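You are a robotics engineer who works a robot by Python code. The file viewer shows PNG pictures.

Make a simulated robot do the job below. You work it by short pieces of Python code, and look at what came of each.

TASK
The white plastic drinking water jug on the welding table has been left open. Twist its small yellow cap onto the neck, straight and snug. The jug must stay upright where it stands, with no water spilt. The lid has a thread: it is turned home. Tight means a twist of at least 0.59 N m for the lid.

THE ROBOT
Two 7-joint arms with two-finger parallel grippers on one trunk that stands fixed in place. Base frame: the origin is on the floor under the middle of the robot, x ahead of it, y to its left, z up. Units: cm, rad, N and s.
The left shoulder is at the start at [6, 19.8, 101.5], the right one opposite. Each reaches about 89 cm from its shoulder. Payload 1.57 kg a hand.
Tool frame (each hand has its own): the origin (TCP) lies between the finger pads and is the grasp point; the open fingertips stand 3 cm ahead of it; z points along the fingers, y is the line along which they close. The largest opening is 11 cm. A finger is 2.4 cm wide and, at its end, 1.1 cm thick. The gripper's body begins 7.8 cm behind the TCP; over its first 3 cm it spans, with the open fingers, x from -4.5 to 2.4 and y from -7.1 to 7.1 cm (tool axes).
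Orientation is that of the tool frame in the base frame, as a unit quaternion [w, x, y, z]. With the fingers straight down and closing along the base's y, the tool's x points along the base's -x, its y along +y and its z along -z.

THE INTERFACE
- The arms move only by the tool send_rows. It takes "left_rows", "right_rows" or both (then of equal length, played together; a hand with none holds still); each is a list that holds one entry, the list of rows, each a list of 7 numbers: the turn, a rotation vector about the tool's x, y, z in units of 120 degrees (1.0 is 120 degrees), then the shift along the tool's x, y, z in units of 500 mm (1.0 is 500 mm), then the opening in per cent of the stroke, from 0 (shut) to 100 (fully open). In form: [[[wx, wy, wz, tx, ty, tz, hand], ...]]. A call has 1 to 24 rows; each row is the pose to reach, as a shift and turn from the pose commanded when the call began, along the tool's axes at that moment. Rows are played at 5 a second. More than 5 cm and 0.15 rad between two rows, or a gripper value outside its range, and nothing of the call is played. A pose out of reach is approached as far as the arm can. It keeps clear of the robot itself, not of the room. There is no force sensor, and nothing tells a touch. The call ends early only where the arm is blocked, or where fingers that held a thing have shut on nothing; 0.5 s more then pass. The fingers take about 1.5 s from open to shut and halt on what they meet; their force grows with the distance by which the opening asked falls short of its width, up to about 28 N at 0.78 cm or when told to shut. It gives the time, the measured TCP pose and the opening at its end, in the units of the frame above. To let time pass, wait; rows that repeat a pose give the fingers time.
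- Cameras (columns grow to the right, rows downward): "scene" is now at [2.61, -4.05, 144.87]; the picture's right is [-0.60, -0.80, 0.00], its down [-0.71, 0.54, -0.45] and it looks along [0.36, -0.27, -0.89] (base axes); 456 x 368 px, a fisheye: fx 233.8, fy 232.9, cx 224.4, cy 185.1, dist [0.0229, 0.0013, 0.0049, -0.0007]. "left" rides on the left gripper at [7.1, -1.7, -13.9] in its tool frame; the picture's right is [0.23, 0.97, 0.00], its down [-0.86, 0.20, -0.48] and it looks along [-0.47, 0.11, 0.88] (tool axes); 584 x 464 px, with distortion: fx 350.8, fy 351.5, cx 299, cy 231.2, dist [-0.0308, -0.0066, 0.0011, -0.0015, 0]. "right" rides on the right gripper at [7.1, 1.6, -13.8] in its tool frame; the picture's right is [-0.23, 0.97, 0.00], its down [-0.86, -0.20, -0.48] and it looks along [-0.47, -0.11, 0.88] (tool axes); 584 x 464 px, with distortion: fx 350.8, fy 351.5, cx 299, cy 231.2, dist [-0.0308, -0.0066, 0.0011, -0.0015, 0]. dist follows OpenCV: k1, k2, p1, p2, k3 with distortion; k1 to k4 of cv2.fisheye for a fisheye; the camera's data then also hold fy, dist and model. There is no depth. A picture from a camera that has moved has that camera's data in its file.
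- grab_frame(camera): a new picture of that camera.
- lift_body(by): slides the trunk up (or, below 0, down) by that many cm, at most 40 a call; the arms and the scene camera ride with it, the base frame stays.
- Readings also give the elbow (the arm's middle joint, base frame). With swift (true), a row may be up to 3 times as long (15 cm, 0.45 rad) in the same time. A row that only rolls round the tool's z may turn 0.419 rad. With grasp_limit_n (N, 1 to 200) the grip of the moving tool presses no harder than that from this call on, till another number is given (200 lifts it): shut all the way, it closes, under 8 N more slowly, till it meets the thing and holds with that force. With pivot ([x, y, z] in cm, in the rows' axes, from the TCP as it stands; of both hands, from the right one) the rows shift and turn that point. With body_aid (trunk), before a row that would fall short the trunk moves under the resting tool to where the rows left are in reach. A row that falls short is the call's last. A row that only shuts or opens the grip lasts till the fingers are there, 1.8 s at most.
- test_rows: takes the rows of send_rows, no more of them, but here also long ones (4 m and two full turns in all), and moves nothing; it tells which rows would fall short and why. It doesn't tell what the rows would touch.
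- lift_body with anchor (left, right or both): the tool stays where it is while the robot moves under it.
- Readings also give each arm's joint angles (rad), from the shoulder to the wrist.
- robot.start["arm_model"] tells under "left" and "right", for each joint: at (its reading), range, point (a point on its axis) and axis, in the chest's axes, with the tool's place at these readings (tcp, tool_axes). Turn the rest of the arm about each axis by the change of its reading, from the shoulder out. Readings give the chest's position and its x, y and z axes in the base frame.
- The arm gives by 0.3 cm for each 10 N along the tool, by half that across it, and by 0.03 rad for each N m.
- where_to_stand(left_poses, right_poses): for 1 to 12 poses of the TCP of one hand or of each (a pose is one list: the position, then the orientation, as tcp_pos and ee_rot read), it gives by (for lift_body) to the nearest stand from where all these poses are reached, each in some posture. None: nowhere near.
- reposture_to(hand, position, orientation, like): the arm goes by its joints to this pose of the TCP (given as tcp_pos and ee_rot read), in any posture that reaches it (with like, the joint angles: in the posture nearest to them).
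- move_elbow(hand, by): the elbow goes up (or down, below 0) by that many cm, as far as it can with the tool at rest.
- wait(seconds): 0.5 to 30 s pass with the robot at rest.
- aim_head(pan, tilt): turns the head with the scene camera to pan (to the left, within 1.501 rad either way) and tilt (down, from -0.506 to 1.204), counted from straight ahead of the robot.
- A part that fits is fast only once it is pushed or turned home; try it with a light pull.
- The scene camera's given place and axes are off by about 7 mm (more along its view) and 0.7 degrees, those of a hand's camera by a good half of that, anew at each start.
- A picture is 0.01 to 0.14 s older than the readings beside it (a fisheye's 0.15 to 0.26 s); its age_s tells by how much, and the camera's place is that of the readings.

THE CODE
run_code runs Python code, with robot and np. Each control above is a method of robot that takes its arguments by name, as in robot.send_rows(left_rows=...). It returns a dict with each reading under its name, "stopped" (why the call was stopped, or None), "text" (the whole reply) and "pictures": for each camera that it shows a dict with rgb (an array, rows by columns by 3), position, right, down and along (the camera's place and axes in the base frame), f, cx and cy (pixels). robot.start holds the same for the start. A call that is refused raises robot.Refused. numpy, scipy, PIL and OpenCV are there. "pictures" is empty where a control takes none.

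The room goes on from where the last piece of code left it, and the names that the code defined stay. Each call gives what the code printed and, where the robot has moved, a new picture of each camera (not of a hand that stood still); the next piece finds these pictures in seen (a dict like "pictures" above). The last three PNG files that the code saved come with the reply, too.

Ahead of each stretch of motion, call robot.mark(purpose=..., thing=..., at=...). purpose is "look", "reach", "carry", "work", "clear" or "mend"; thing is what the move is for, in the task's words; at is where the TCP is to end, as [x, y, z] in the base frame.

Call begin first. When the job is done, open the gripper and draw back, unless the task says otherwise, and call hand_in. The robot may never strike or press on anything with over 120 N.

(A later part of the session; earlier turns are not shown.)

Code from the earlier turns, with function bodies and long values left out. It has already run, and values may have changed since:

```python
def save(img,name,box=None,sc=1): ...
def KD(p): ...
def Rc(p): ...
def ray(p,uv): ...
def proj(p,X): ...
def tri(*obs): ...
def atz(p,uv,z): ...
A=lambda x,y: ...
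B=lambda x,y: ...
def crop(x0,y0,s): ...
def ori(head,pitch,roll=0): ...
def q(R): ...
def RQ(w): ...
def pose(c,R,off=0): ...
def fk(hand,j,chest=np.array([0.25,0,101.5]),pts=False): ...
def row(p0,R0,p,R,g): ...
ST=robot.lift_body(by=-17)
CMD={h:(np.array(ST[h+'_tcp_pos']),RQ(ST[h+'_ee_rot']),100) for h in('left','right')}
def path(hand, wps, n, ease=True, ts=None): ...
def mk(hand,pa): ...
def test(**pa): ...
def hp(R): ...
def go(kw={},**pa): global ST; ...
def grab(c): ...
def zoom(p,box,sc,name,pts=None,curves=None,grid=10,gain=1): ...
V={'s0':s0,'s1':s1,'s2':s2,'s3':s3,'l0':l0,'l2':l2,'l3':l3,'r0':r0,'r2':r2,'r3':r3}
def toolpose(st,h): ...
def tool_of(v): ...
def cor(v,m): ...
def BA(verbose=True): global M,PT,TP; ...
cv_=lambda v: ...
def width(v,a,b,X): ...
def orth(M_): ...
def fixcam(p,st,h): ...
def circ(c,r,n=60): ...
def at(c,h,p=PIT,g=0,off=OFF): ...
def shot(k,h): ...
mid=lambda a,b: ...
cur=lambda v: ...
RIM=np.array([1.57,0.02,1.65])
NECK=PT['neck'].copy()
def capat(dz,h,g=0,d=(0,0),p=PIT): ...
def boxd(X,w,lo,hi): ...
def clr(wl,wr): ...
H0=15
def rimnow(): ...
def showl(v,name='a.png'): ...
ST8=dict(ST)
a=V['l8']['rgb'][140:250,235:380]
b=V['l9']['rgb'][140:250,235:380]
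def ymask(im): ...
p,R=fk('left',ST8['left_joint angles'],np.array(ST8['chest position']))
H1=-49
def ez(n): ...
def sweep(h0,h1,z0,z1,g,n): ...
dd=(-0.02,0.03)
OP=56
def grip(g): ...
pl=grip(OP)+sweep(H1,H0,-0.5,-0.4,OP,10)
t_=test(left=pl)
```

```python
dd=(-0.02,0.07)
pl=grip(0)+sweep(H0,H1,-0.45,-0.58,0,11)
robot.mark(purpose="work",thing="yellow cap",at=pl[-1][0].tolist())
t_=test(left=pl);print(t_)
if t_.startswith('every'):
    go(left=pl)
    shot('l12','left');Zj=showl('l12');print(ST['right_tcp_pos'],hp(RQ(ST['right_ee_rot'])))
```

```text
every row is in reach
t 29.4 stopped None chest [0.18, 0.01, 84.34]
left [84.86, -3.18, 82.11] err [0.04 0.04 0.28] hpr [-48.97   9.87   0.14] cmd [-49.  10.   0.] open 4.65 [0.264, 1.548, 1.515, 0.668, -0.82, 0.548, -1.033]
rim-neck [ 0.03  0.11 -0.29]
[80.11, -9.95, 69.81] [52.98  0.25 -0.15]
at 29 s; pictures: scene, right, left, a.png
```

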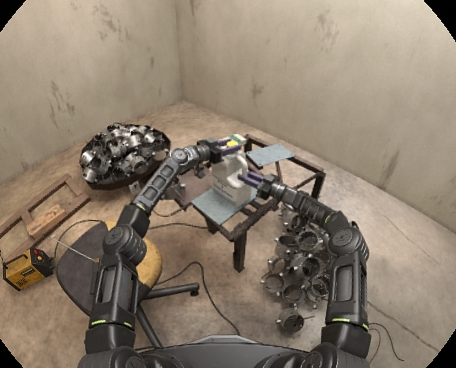

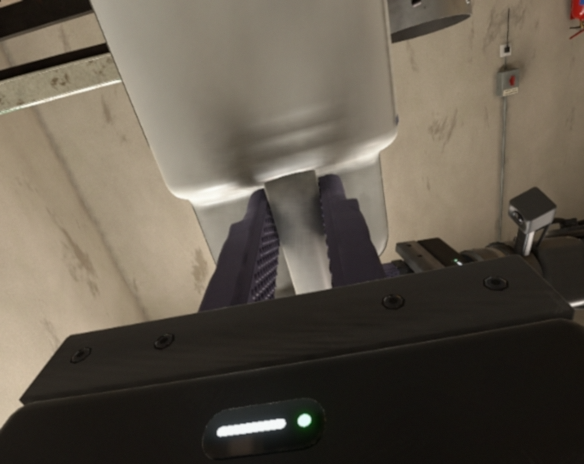

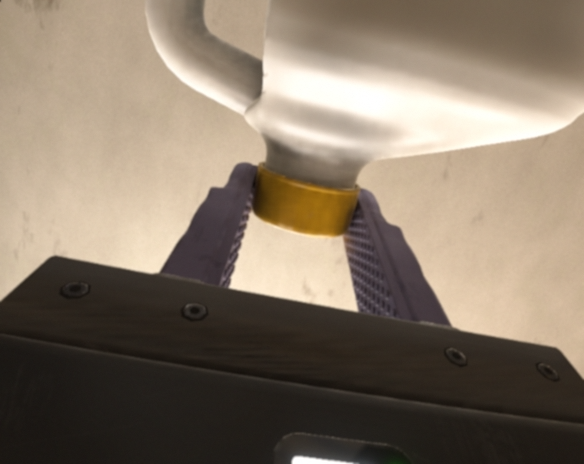

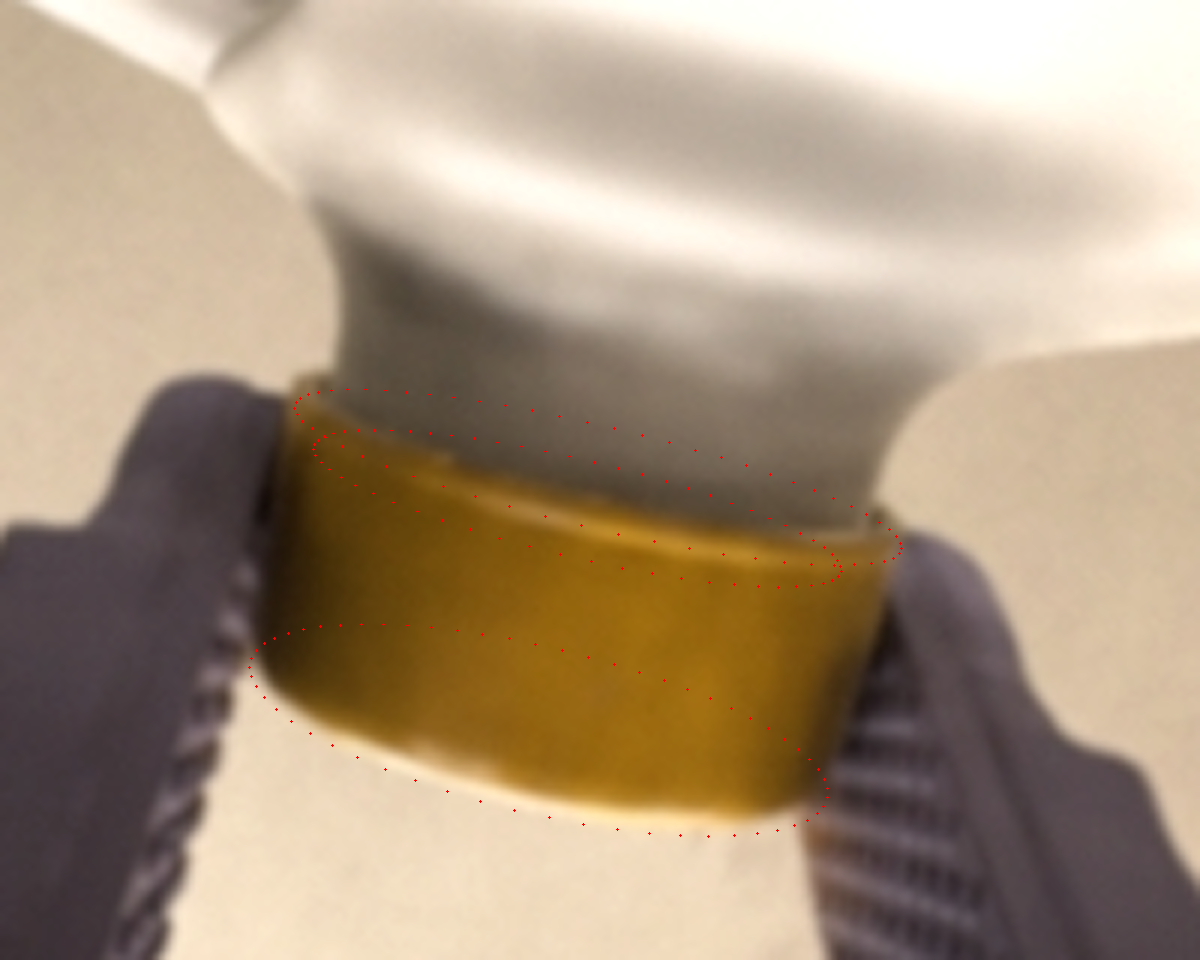

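```python
def edge(v,p0,p1,ch='sat'):
    # strongest edge along a line
    from scipy.ndimage import map_coordinates,gaussian_filter
    f=V[v]['rgb'].astype(float);g=gaussian_filter((f[...,0]-f[...,2])/(f[...,0]+f[...,2]+1) if ch=='sat' else f.mean(2),(0.8,1.5))
    s=np.linspace(0,1,400);P=np.array(p0)+s[:,None]*(np.array(p1)-p0);a=map_coordinates(g,[P[:,1],P[:,0]],order=3)
    return P[np.argmax(abs(np.gradient(a)))]
def gap(v):
    rim=np.mean([edge(v,(x,165),(x,200))[1] for x in (285,295,305,315,325)])
    top=np.mean([edge(v,(x,215),(x,255),'l')[1] for x in (285,295,305,315,325)])
    sh=np.mean([edge(v,(x,140),(x,175))[1] for x in (400,410,420,430)])
    print(v,'rim row',round(rim,1),'top',round(top,1),'shoulder',round(sh,1),'gap px',round(rim-sh,1))
gap('l10');gap('l12')
def cycle(k,zg,z1,h1=H1,n=11):
    zc=(CMD['left'][0]+CMD['left'][1].apply(RIM)-NECK)[2];hc=hp(CMD['left'][1])[0]
    back=sweep(hc,H0,zc,zg,OP,10)
    pl=grip(OP)+back+[(back[-1][0],back[-1][1],0)]+sweep(H0,h1,zg-0.03,z1,0,n)
    robot.mark(purpose="work",thing="yellow cap",at=pl[-1][0].tolist())
    t_=test(left=pl);print(t_)
    if t_.startswith('every'):
        go(left=pl)
        shot('l%d'%k,'left');shot('r%d'%k,'right');showl('l%d'%k);print('right',ST['right_tcp_pos'],hp(RQ(ST['right_ee_rot'])),ST['right_opening']);gap('l%d'%k)
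cycle(13,-0.58,-0.72)
```

```text
l10 rim row 185.6 top 234.7 shoulder 155.8 gap px 29.8
l12 rim row 183.0 top 232.3 shoulder 155.1 gap px 27.9
every row is in reach
t 36.9 stopped None chest [0.24, 0.08, 84.48]
left [84.83, -3.21, 82.04] err [0.01 0.01 0.35] hpr [-49.04   9.9    0.21] cmd [-49.  10.   0.] open 4.63 [0.257, 1.623, 1.723, 0.667, -1.091, 0.607, -0.962]
rim-neck [-0.    0.08 -0.36]
right [80.1, -9.96, 69.82] [53.13  0.29 -0.22] 2.41
l13 rim row 183.8 top 233.1 shoulder 157.9 gap px 25.9
at 37 s; pictures: scene, a.png
```

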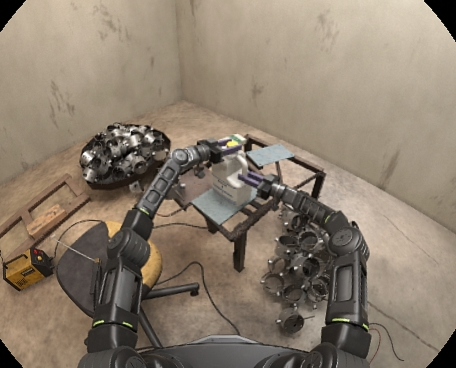

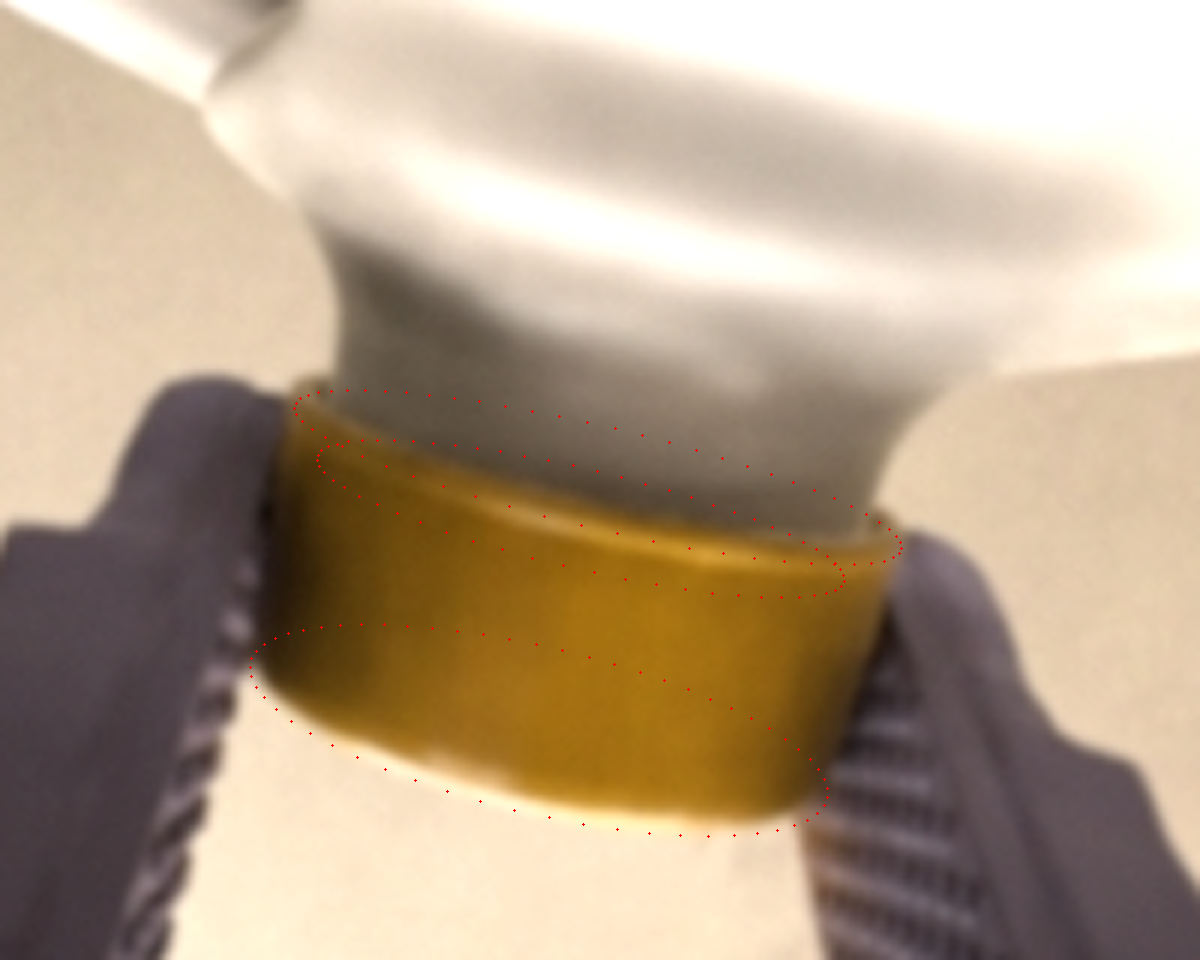

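```python
cycle(14,-0.68,-0.76)
```

```text
every row is in reach
t 43.6 stopped None chest [0.2, 0.06, 84.52]
left [84.84, -3.23, 81.9] err [ 0.02 -0.01  0.25] hpr [-48.42   9.94   0.15] cmd [-49.  10.   0.] open 4.67 [0.106, 1.271, 0.579, 0.686, -2.522, -0.496, 1.511]
rim-neck [ 0.02  0.07 -0.5 ]
right [80.2, -9.94, 69.92] [52.73  0.14 -0.11] 2.41
l14 rim row 185.9 top 233.4 shoulder 160.0 gap px 25.9
at 44 s; pictures: scene, right, a.png
```

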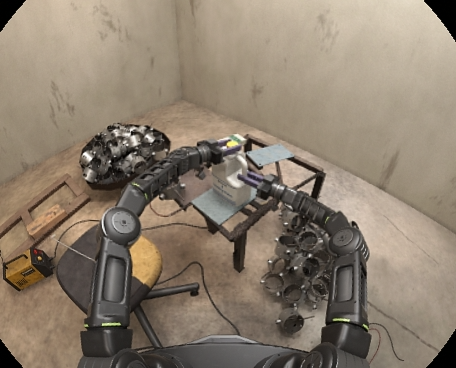

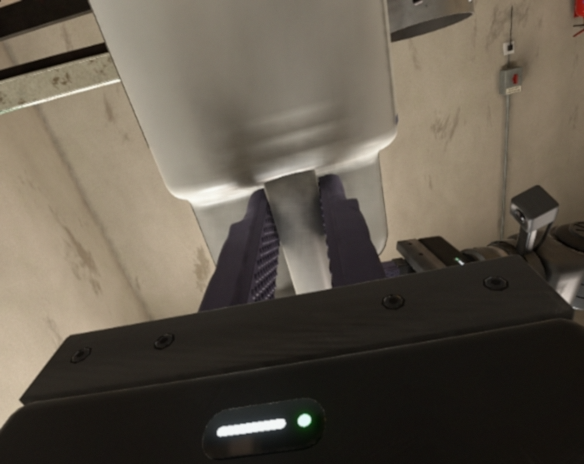

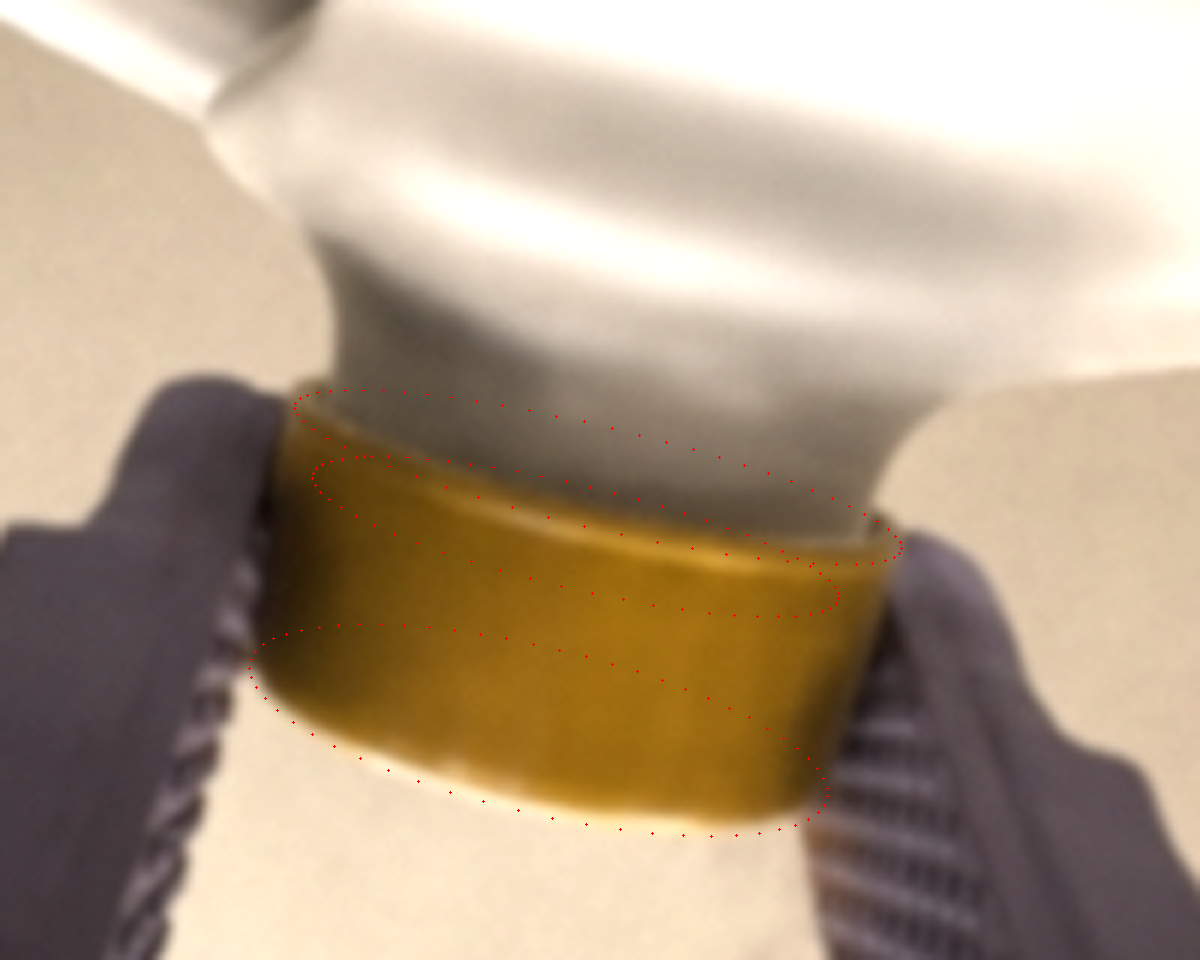

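```python
cycle(15,-0.72,-0.76,h1=-12,n=6)
```

```text
every row is in reach
t 48.8 stopped None chest [0.23, 0.04, 84.52]
left [84.38, -4.1, 81.63] err [-0.01 -0.13 -0.02] hpr [-9.94  9.85 -0.04] cmd [-12.  10.   0.] open 4.67 [0.061, 1.216, 0.761, 1.136, -2.7, 0.637, 1.747]
rim-neck [-0.02 -0.02 -0.77]
right [79.94, -9.75, 69.92] [52.73 -0.58 -0.11] 2.41
l15 rim row 187.6 top 236.8 shoulder 160.6 gap px 27.0
at 49 s; pictures: scene, right, left, a.png
```

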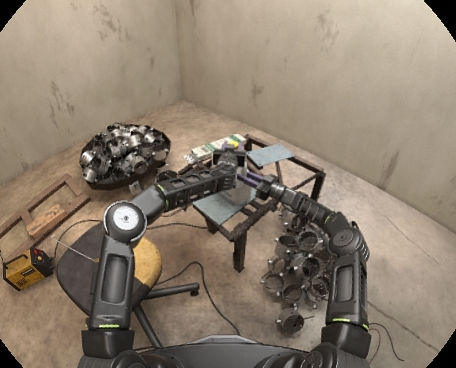

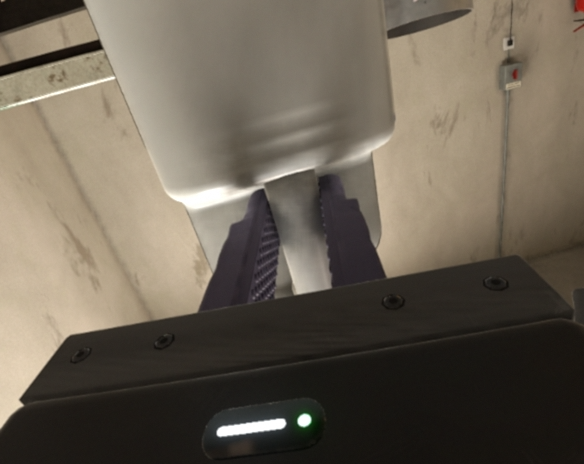

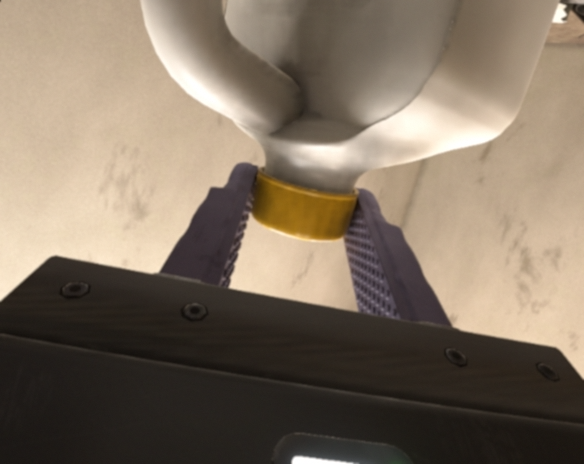

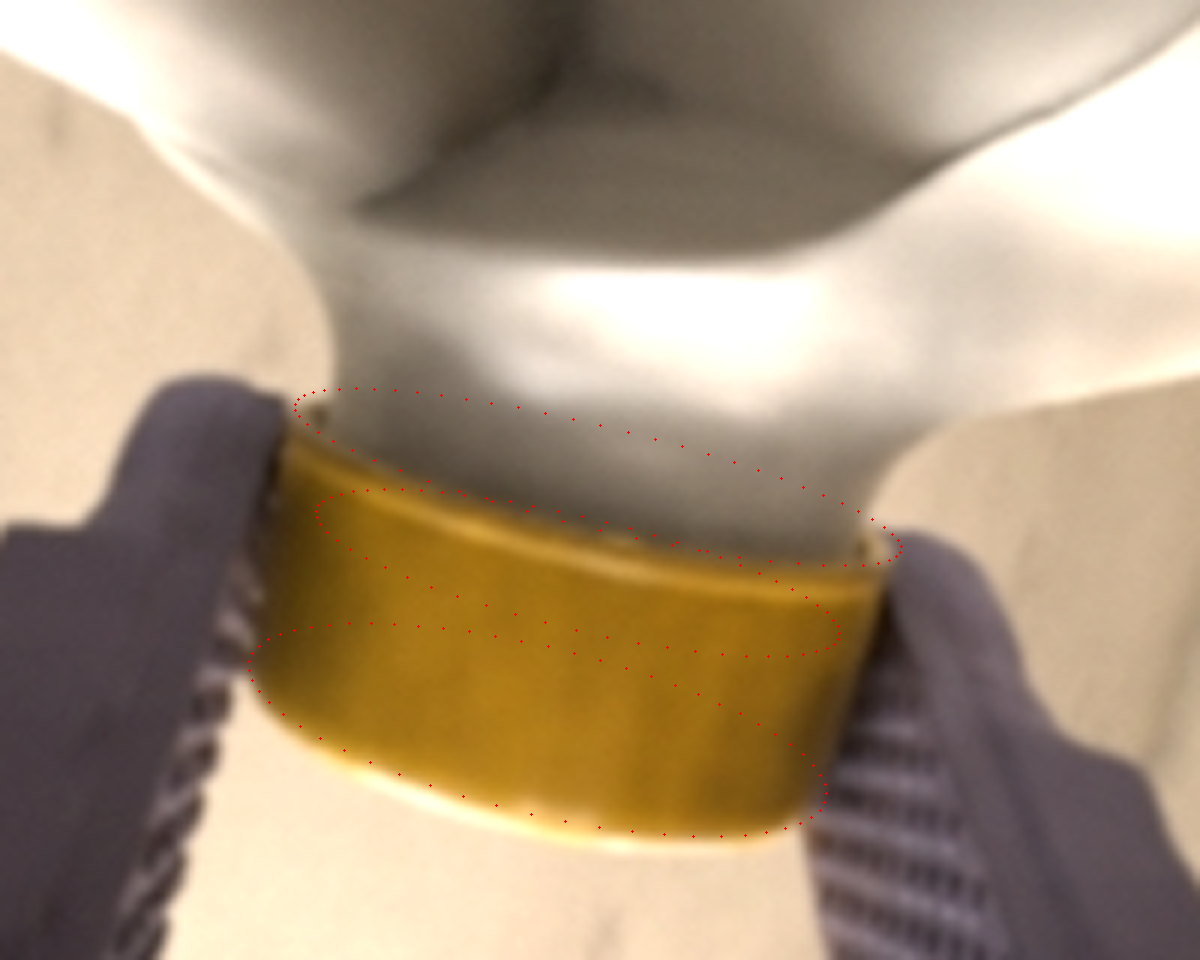

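```python
pl=sweep(-12,-19,-0.76,-0.78,0,3)
robot.mark(purpose="work",thing="yellow cap",at=pl[-1][0].tolist())
print(test(left=pl));go(left=pl)
shot('l16','left');shot('r16','right');print('right',ST['right_tcp_pos'],hp(RQ(ST['right_ee_rot'])),ST['right_opening']);gap('l16')
save(np.concatenate([V[k]['rgb'][90:260,190:430] for k in('l15','l16')],0),'a.png',None,4)
save(np.concatenate([V[k]['rgb'][0:300,60:460] for k in('r13','r15','r16')],1),'b.png',None,1.3)
```

```text
every row is in reach
t 49.8 stopped None chest [0.23, 0.06, 84.53]
left [84.3, -3.74, 81.7] err [-0.13  0.07  0.07] hpr [-17.08  10.07  -0.12] cmd [-19.  10.   0.] open 4.67 [0.126, 1.194, 0.78, 1.157, -2.754, 0.48, 1.756]
right [79.99, -9.7, 69.92] [52.44 -0.54 -0.18] 2.41
l16 rim row 186.1 top 234.9 shoulder 161.1 gap px 25.1
at 50 s; pictures: scene, right, left, a.png, b.png
```

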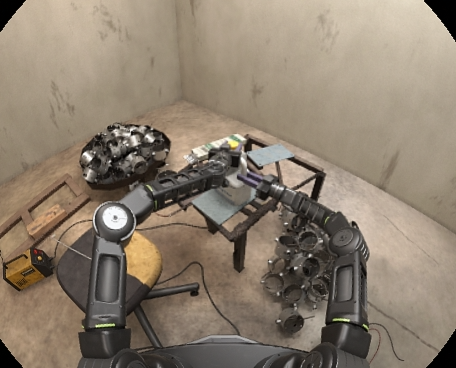

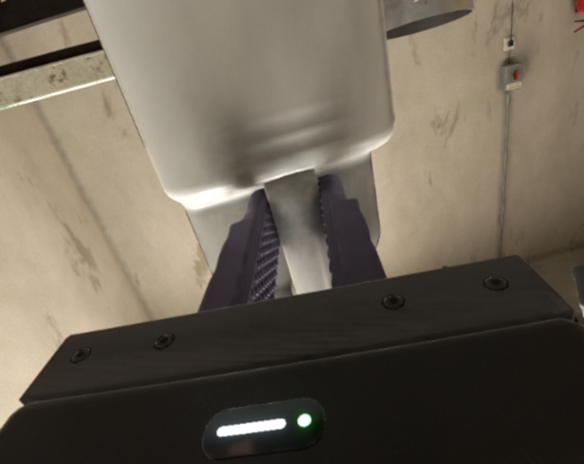

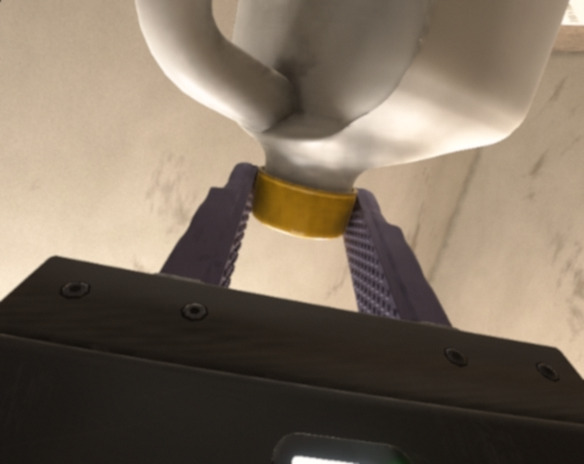

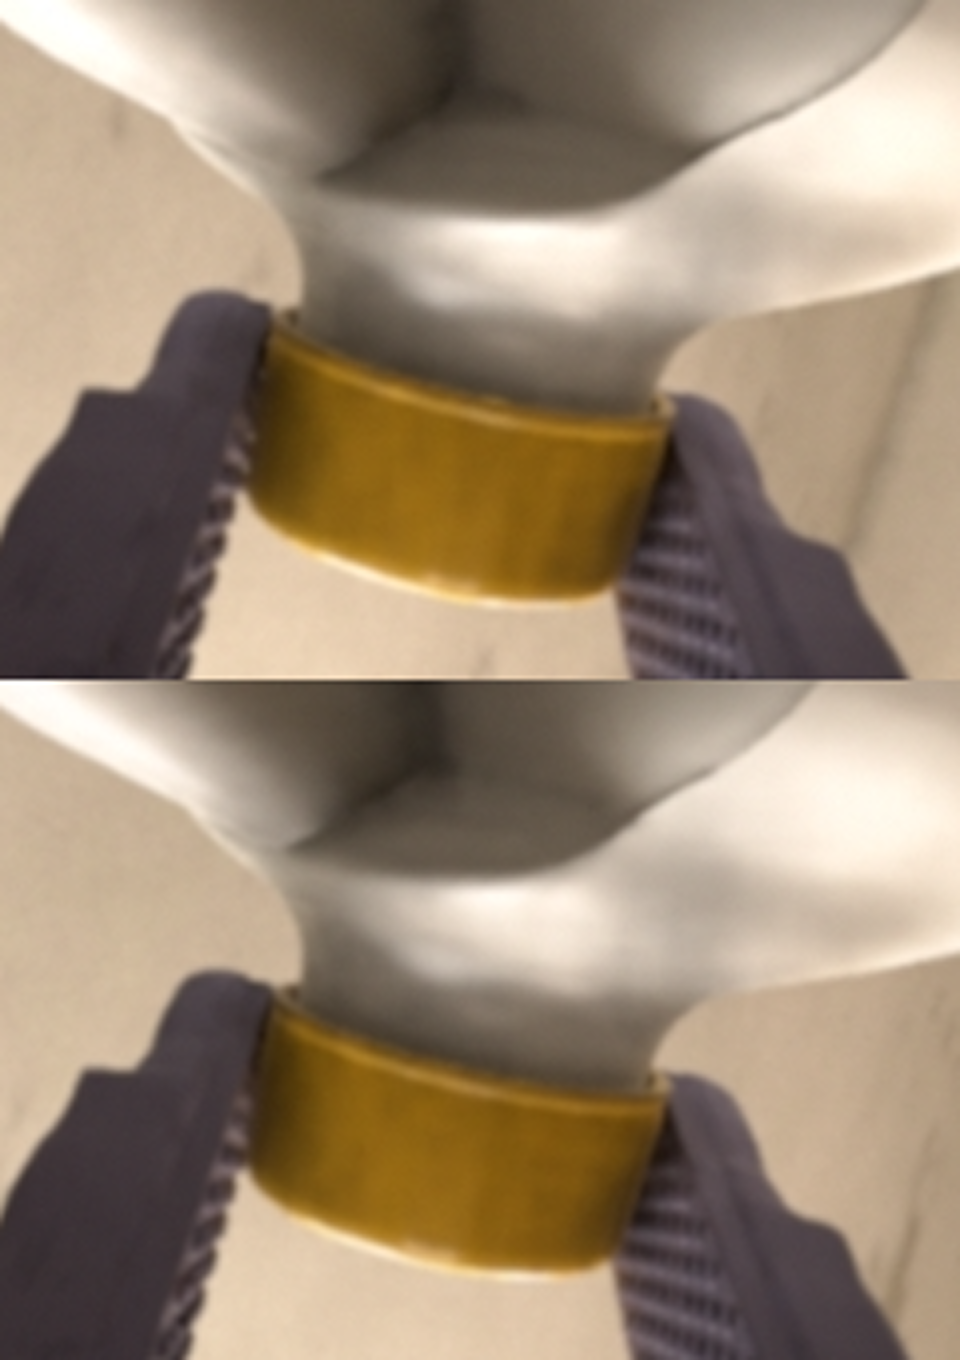

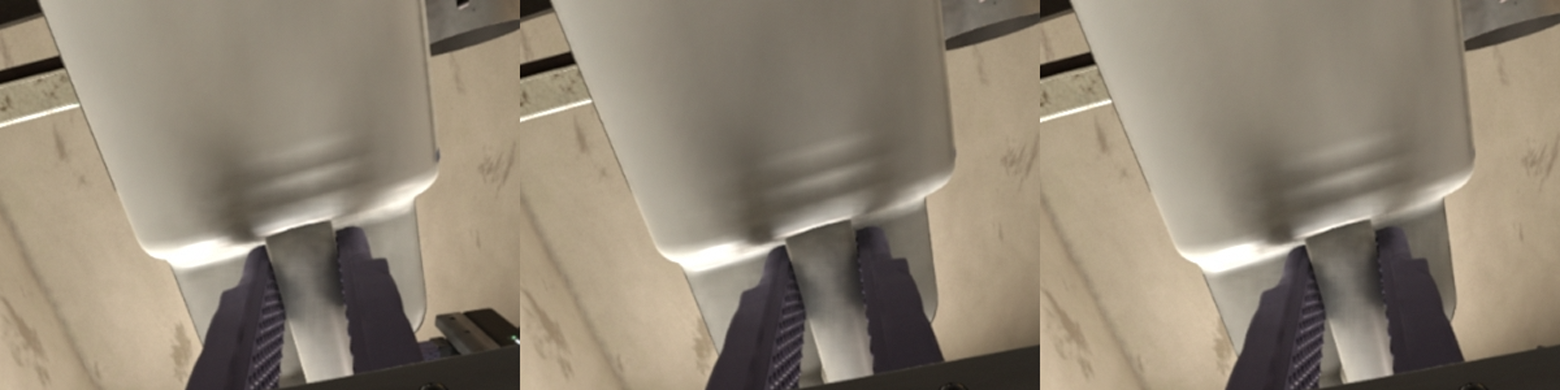

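```python
Lp,LR,_=CMD['left'];Rp,RR,_=CMD['right']
Lend=Lp+LR.apply([0,0,-11])+[0,1,1.0];Rend=Rp+RR.apply([0,0,-11])+[-1,0,3]
e=ez(7)
pl=[(Lp,LR,75)]+[(Lp+(Lend-Lp)*s,LR,75) for s in e]
pr=[(Rp,RR,60)]+[(Rp+(Rend-Rp)*s,RR,60) for s in e]
t_=test(left=pl,right=pr);print(t_)
if t_.startswith('every'):
    robot.mark(purpose="clear",thing="yellow cap and water jug",at=Lend.tolist())
    go(left=pl[:1]);go(right=pr[:1]);go(left=pl[1:],right=pr[1:])
    shot('l17','left');shot('r17','right');V['s17']=grab('scene')
    c=NECK+[0,0,-0.65]
    for v,nm in(('l17','a.png'),('r17','b.png')):
        u0,v0=proj(cv_(v),c)[0].astype(int)
        zoom(V[v],(u0-80,v0-70,u0+80,v0+60),6,nm,curves=[proj(cv_(v),circ(c,2.38,30)),proj(cv_(v),circ(c+[0,0,2.05],2.35,30))])
    save(np.concatenate([V[k]['rgb'][120:250,160:300] for k in('s2','s17')],1),'c.png',None,5)
```

```text
every row is in reach
t 50.7 stopped None chest [0.25, 0.06, 84.52]
left [84.31, -3.7, 81.68] err [-0.12  0.11  0.05] hpr [-18.95   9.71   0.02] cmd [-19.  10.   0.] open 8.25 [0.148, 1.197, 0.798, 1.161, -2.796, 0.44, 1.763]
t 52.0 stopped None chest [0.22, 0.04, 84.53]
right [80.16, -10.19, 69.95] err [ 0.01 -0.14  0.15] hpr [52.91 -0.51 -0.43] cmd [53.  0.  0.] open 6.57 [0.447, 1.363, 0.527, 0.831, 1.052, 0.862, -2.239]
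t 54.0 stopped None chest [0.15, 0.0, 84.47]
left [73.94, 0.75, 84.59] err [-0.25  0.03  0.05] hpr [-18.95   9.71   0.02] cmd [-19.  10.   0.] open 8.25 [0.426, 0.895, 0.923, 1.754, -2.848, 0.642, 1.908]
right [72.45, -18.8, 72.84] err [-0.08  0.04  0.04] hpr [ 5.309e+01 -7.000e-02 -4.000e-02] cmd [53.  0.  0.] open 6.57 [0.733, 1.072, 0.572, 1.278, 1.079, 0.906, -2.347]
at 54 s; pictures: scene, right, left, a.png, b.png, c.png
```

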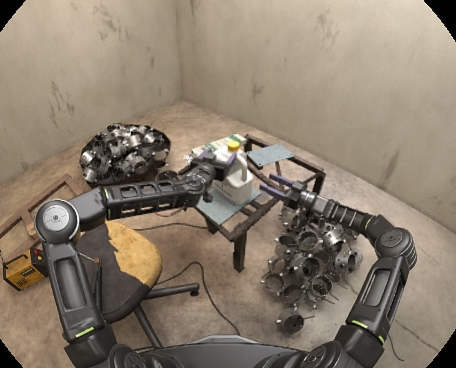

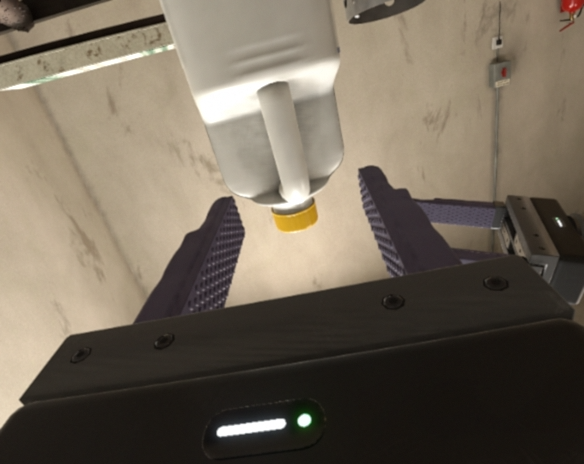

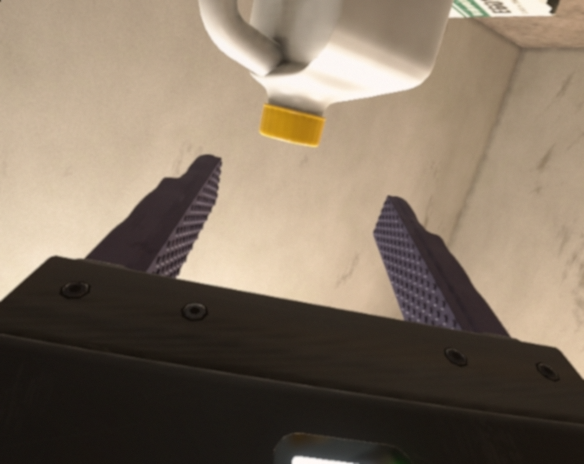

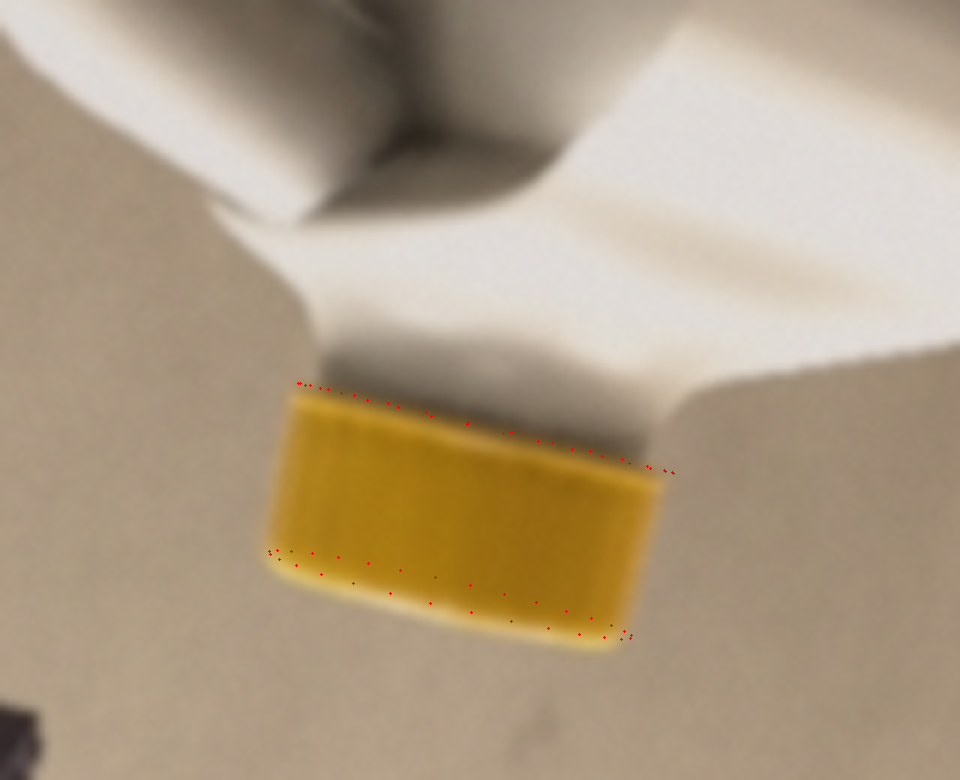

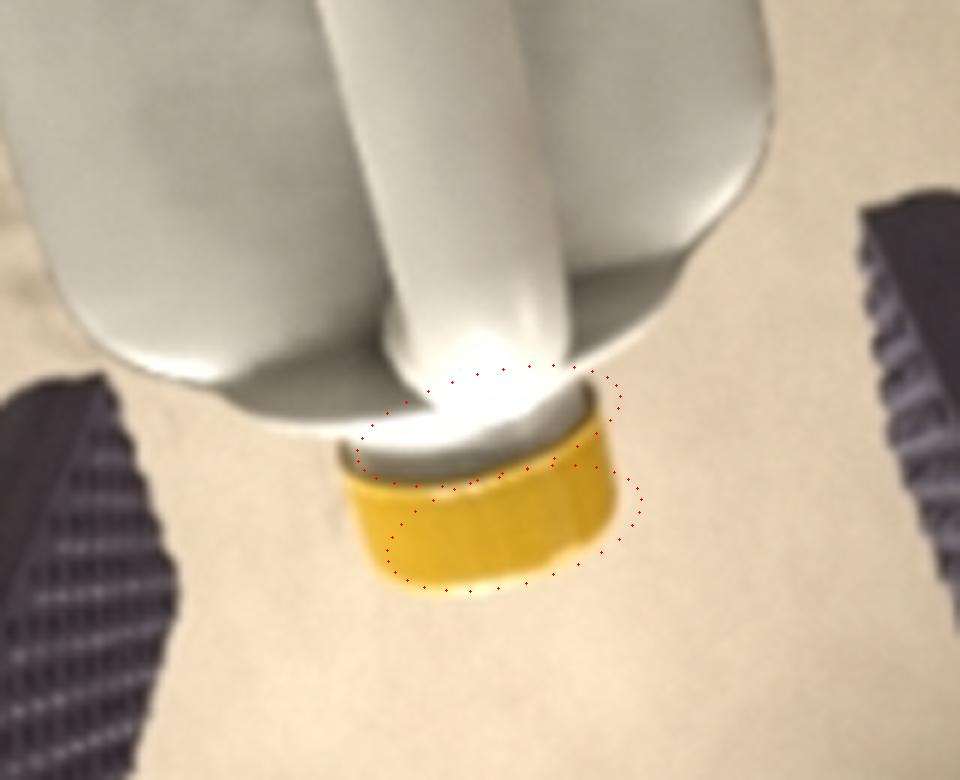

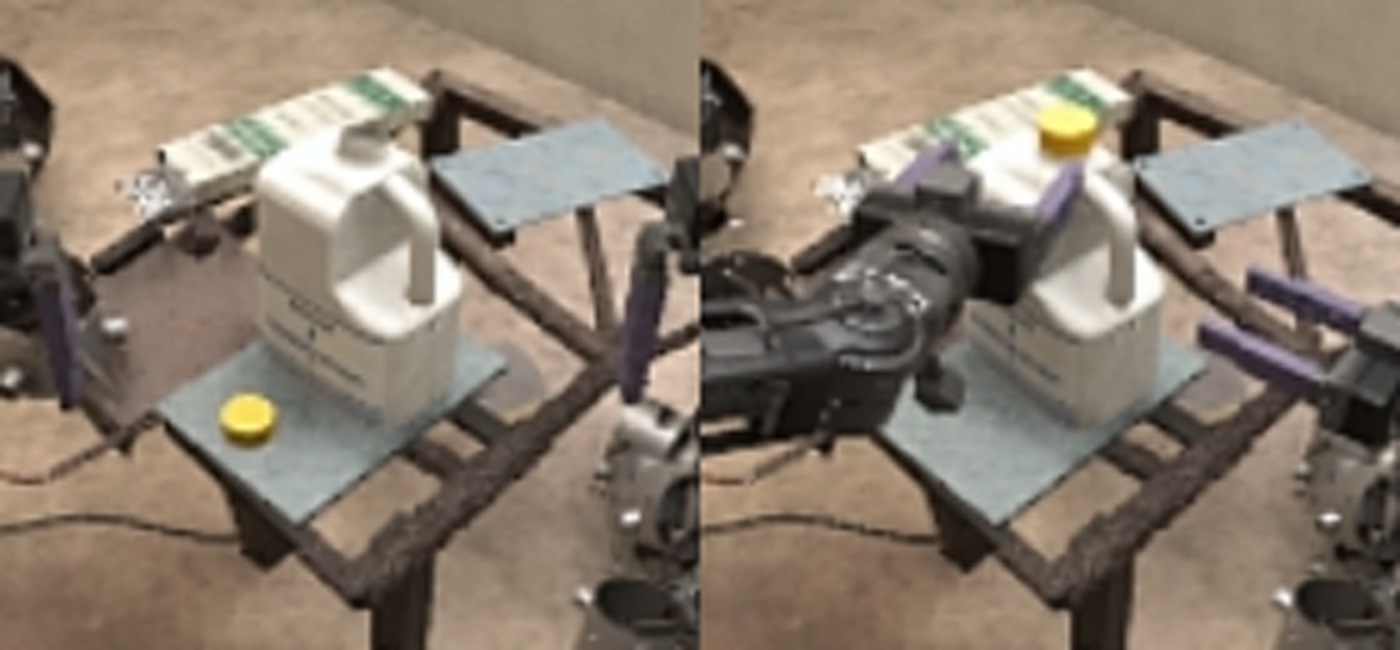

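Request:
hand_in()

```text
Handed in.
```

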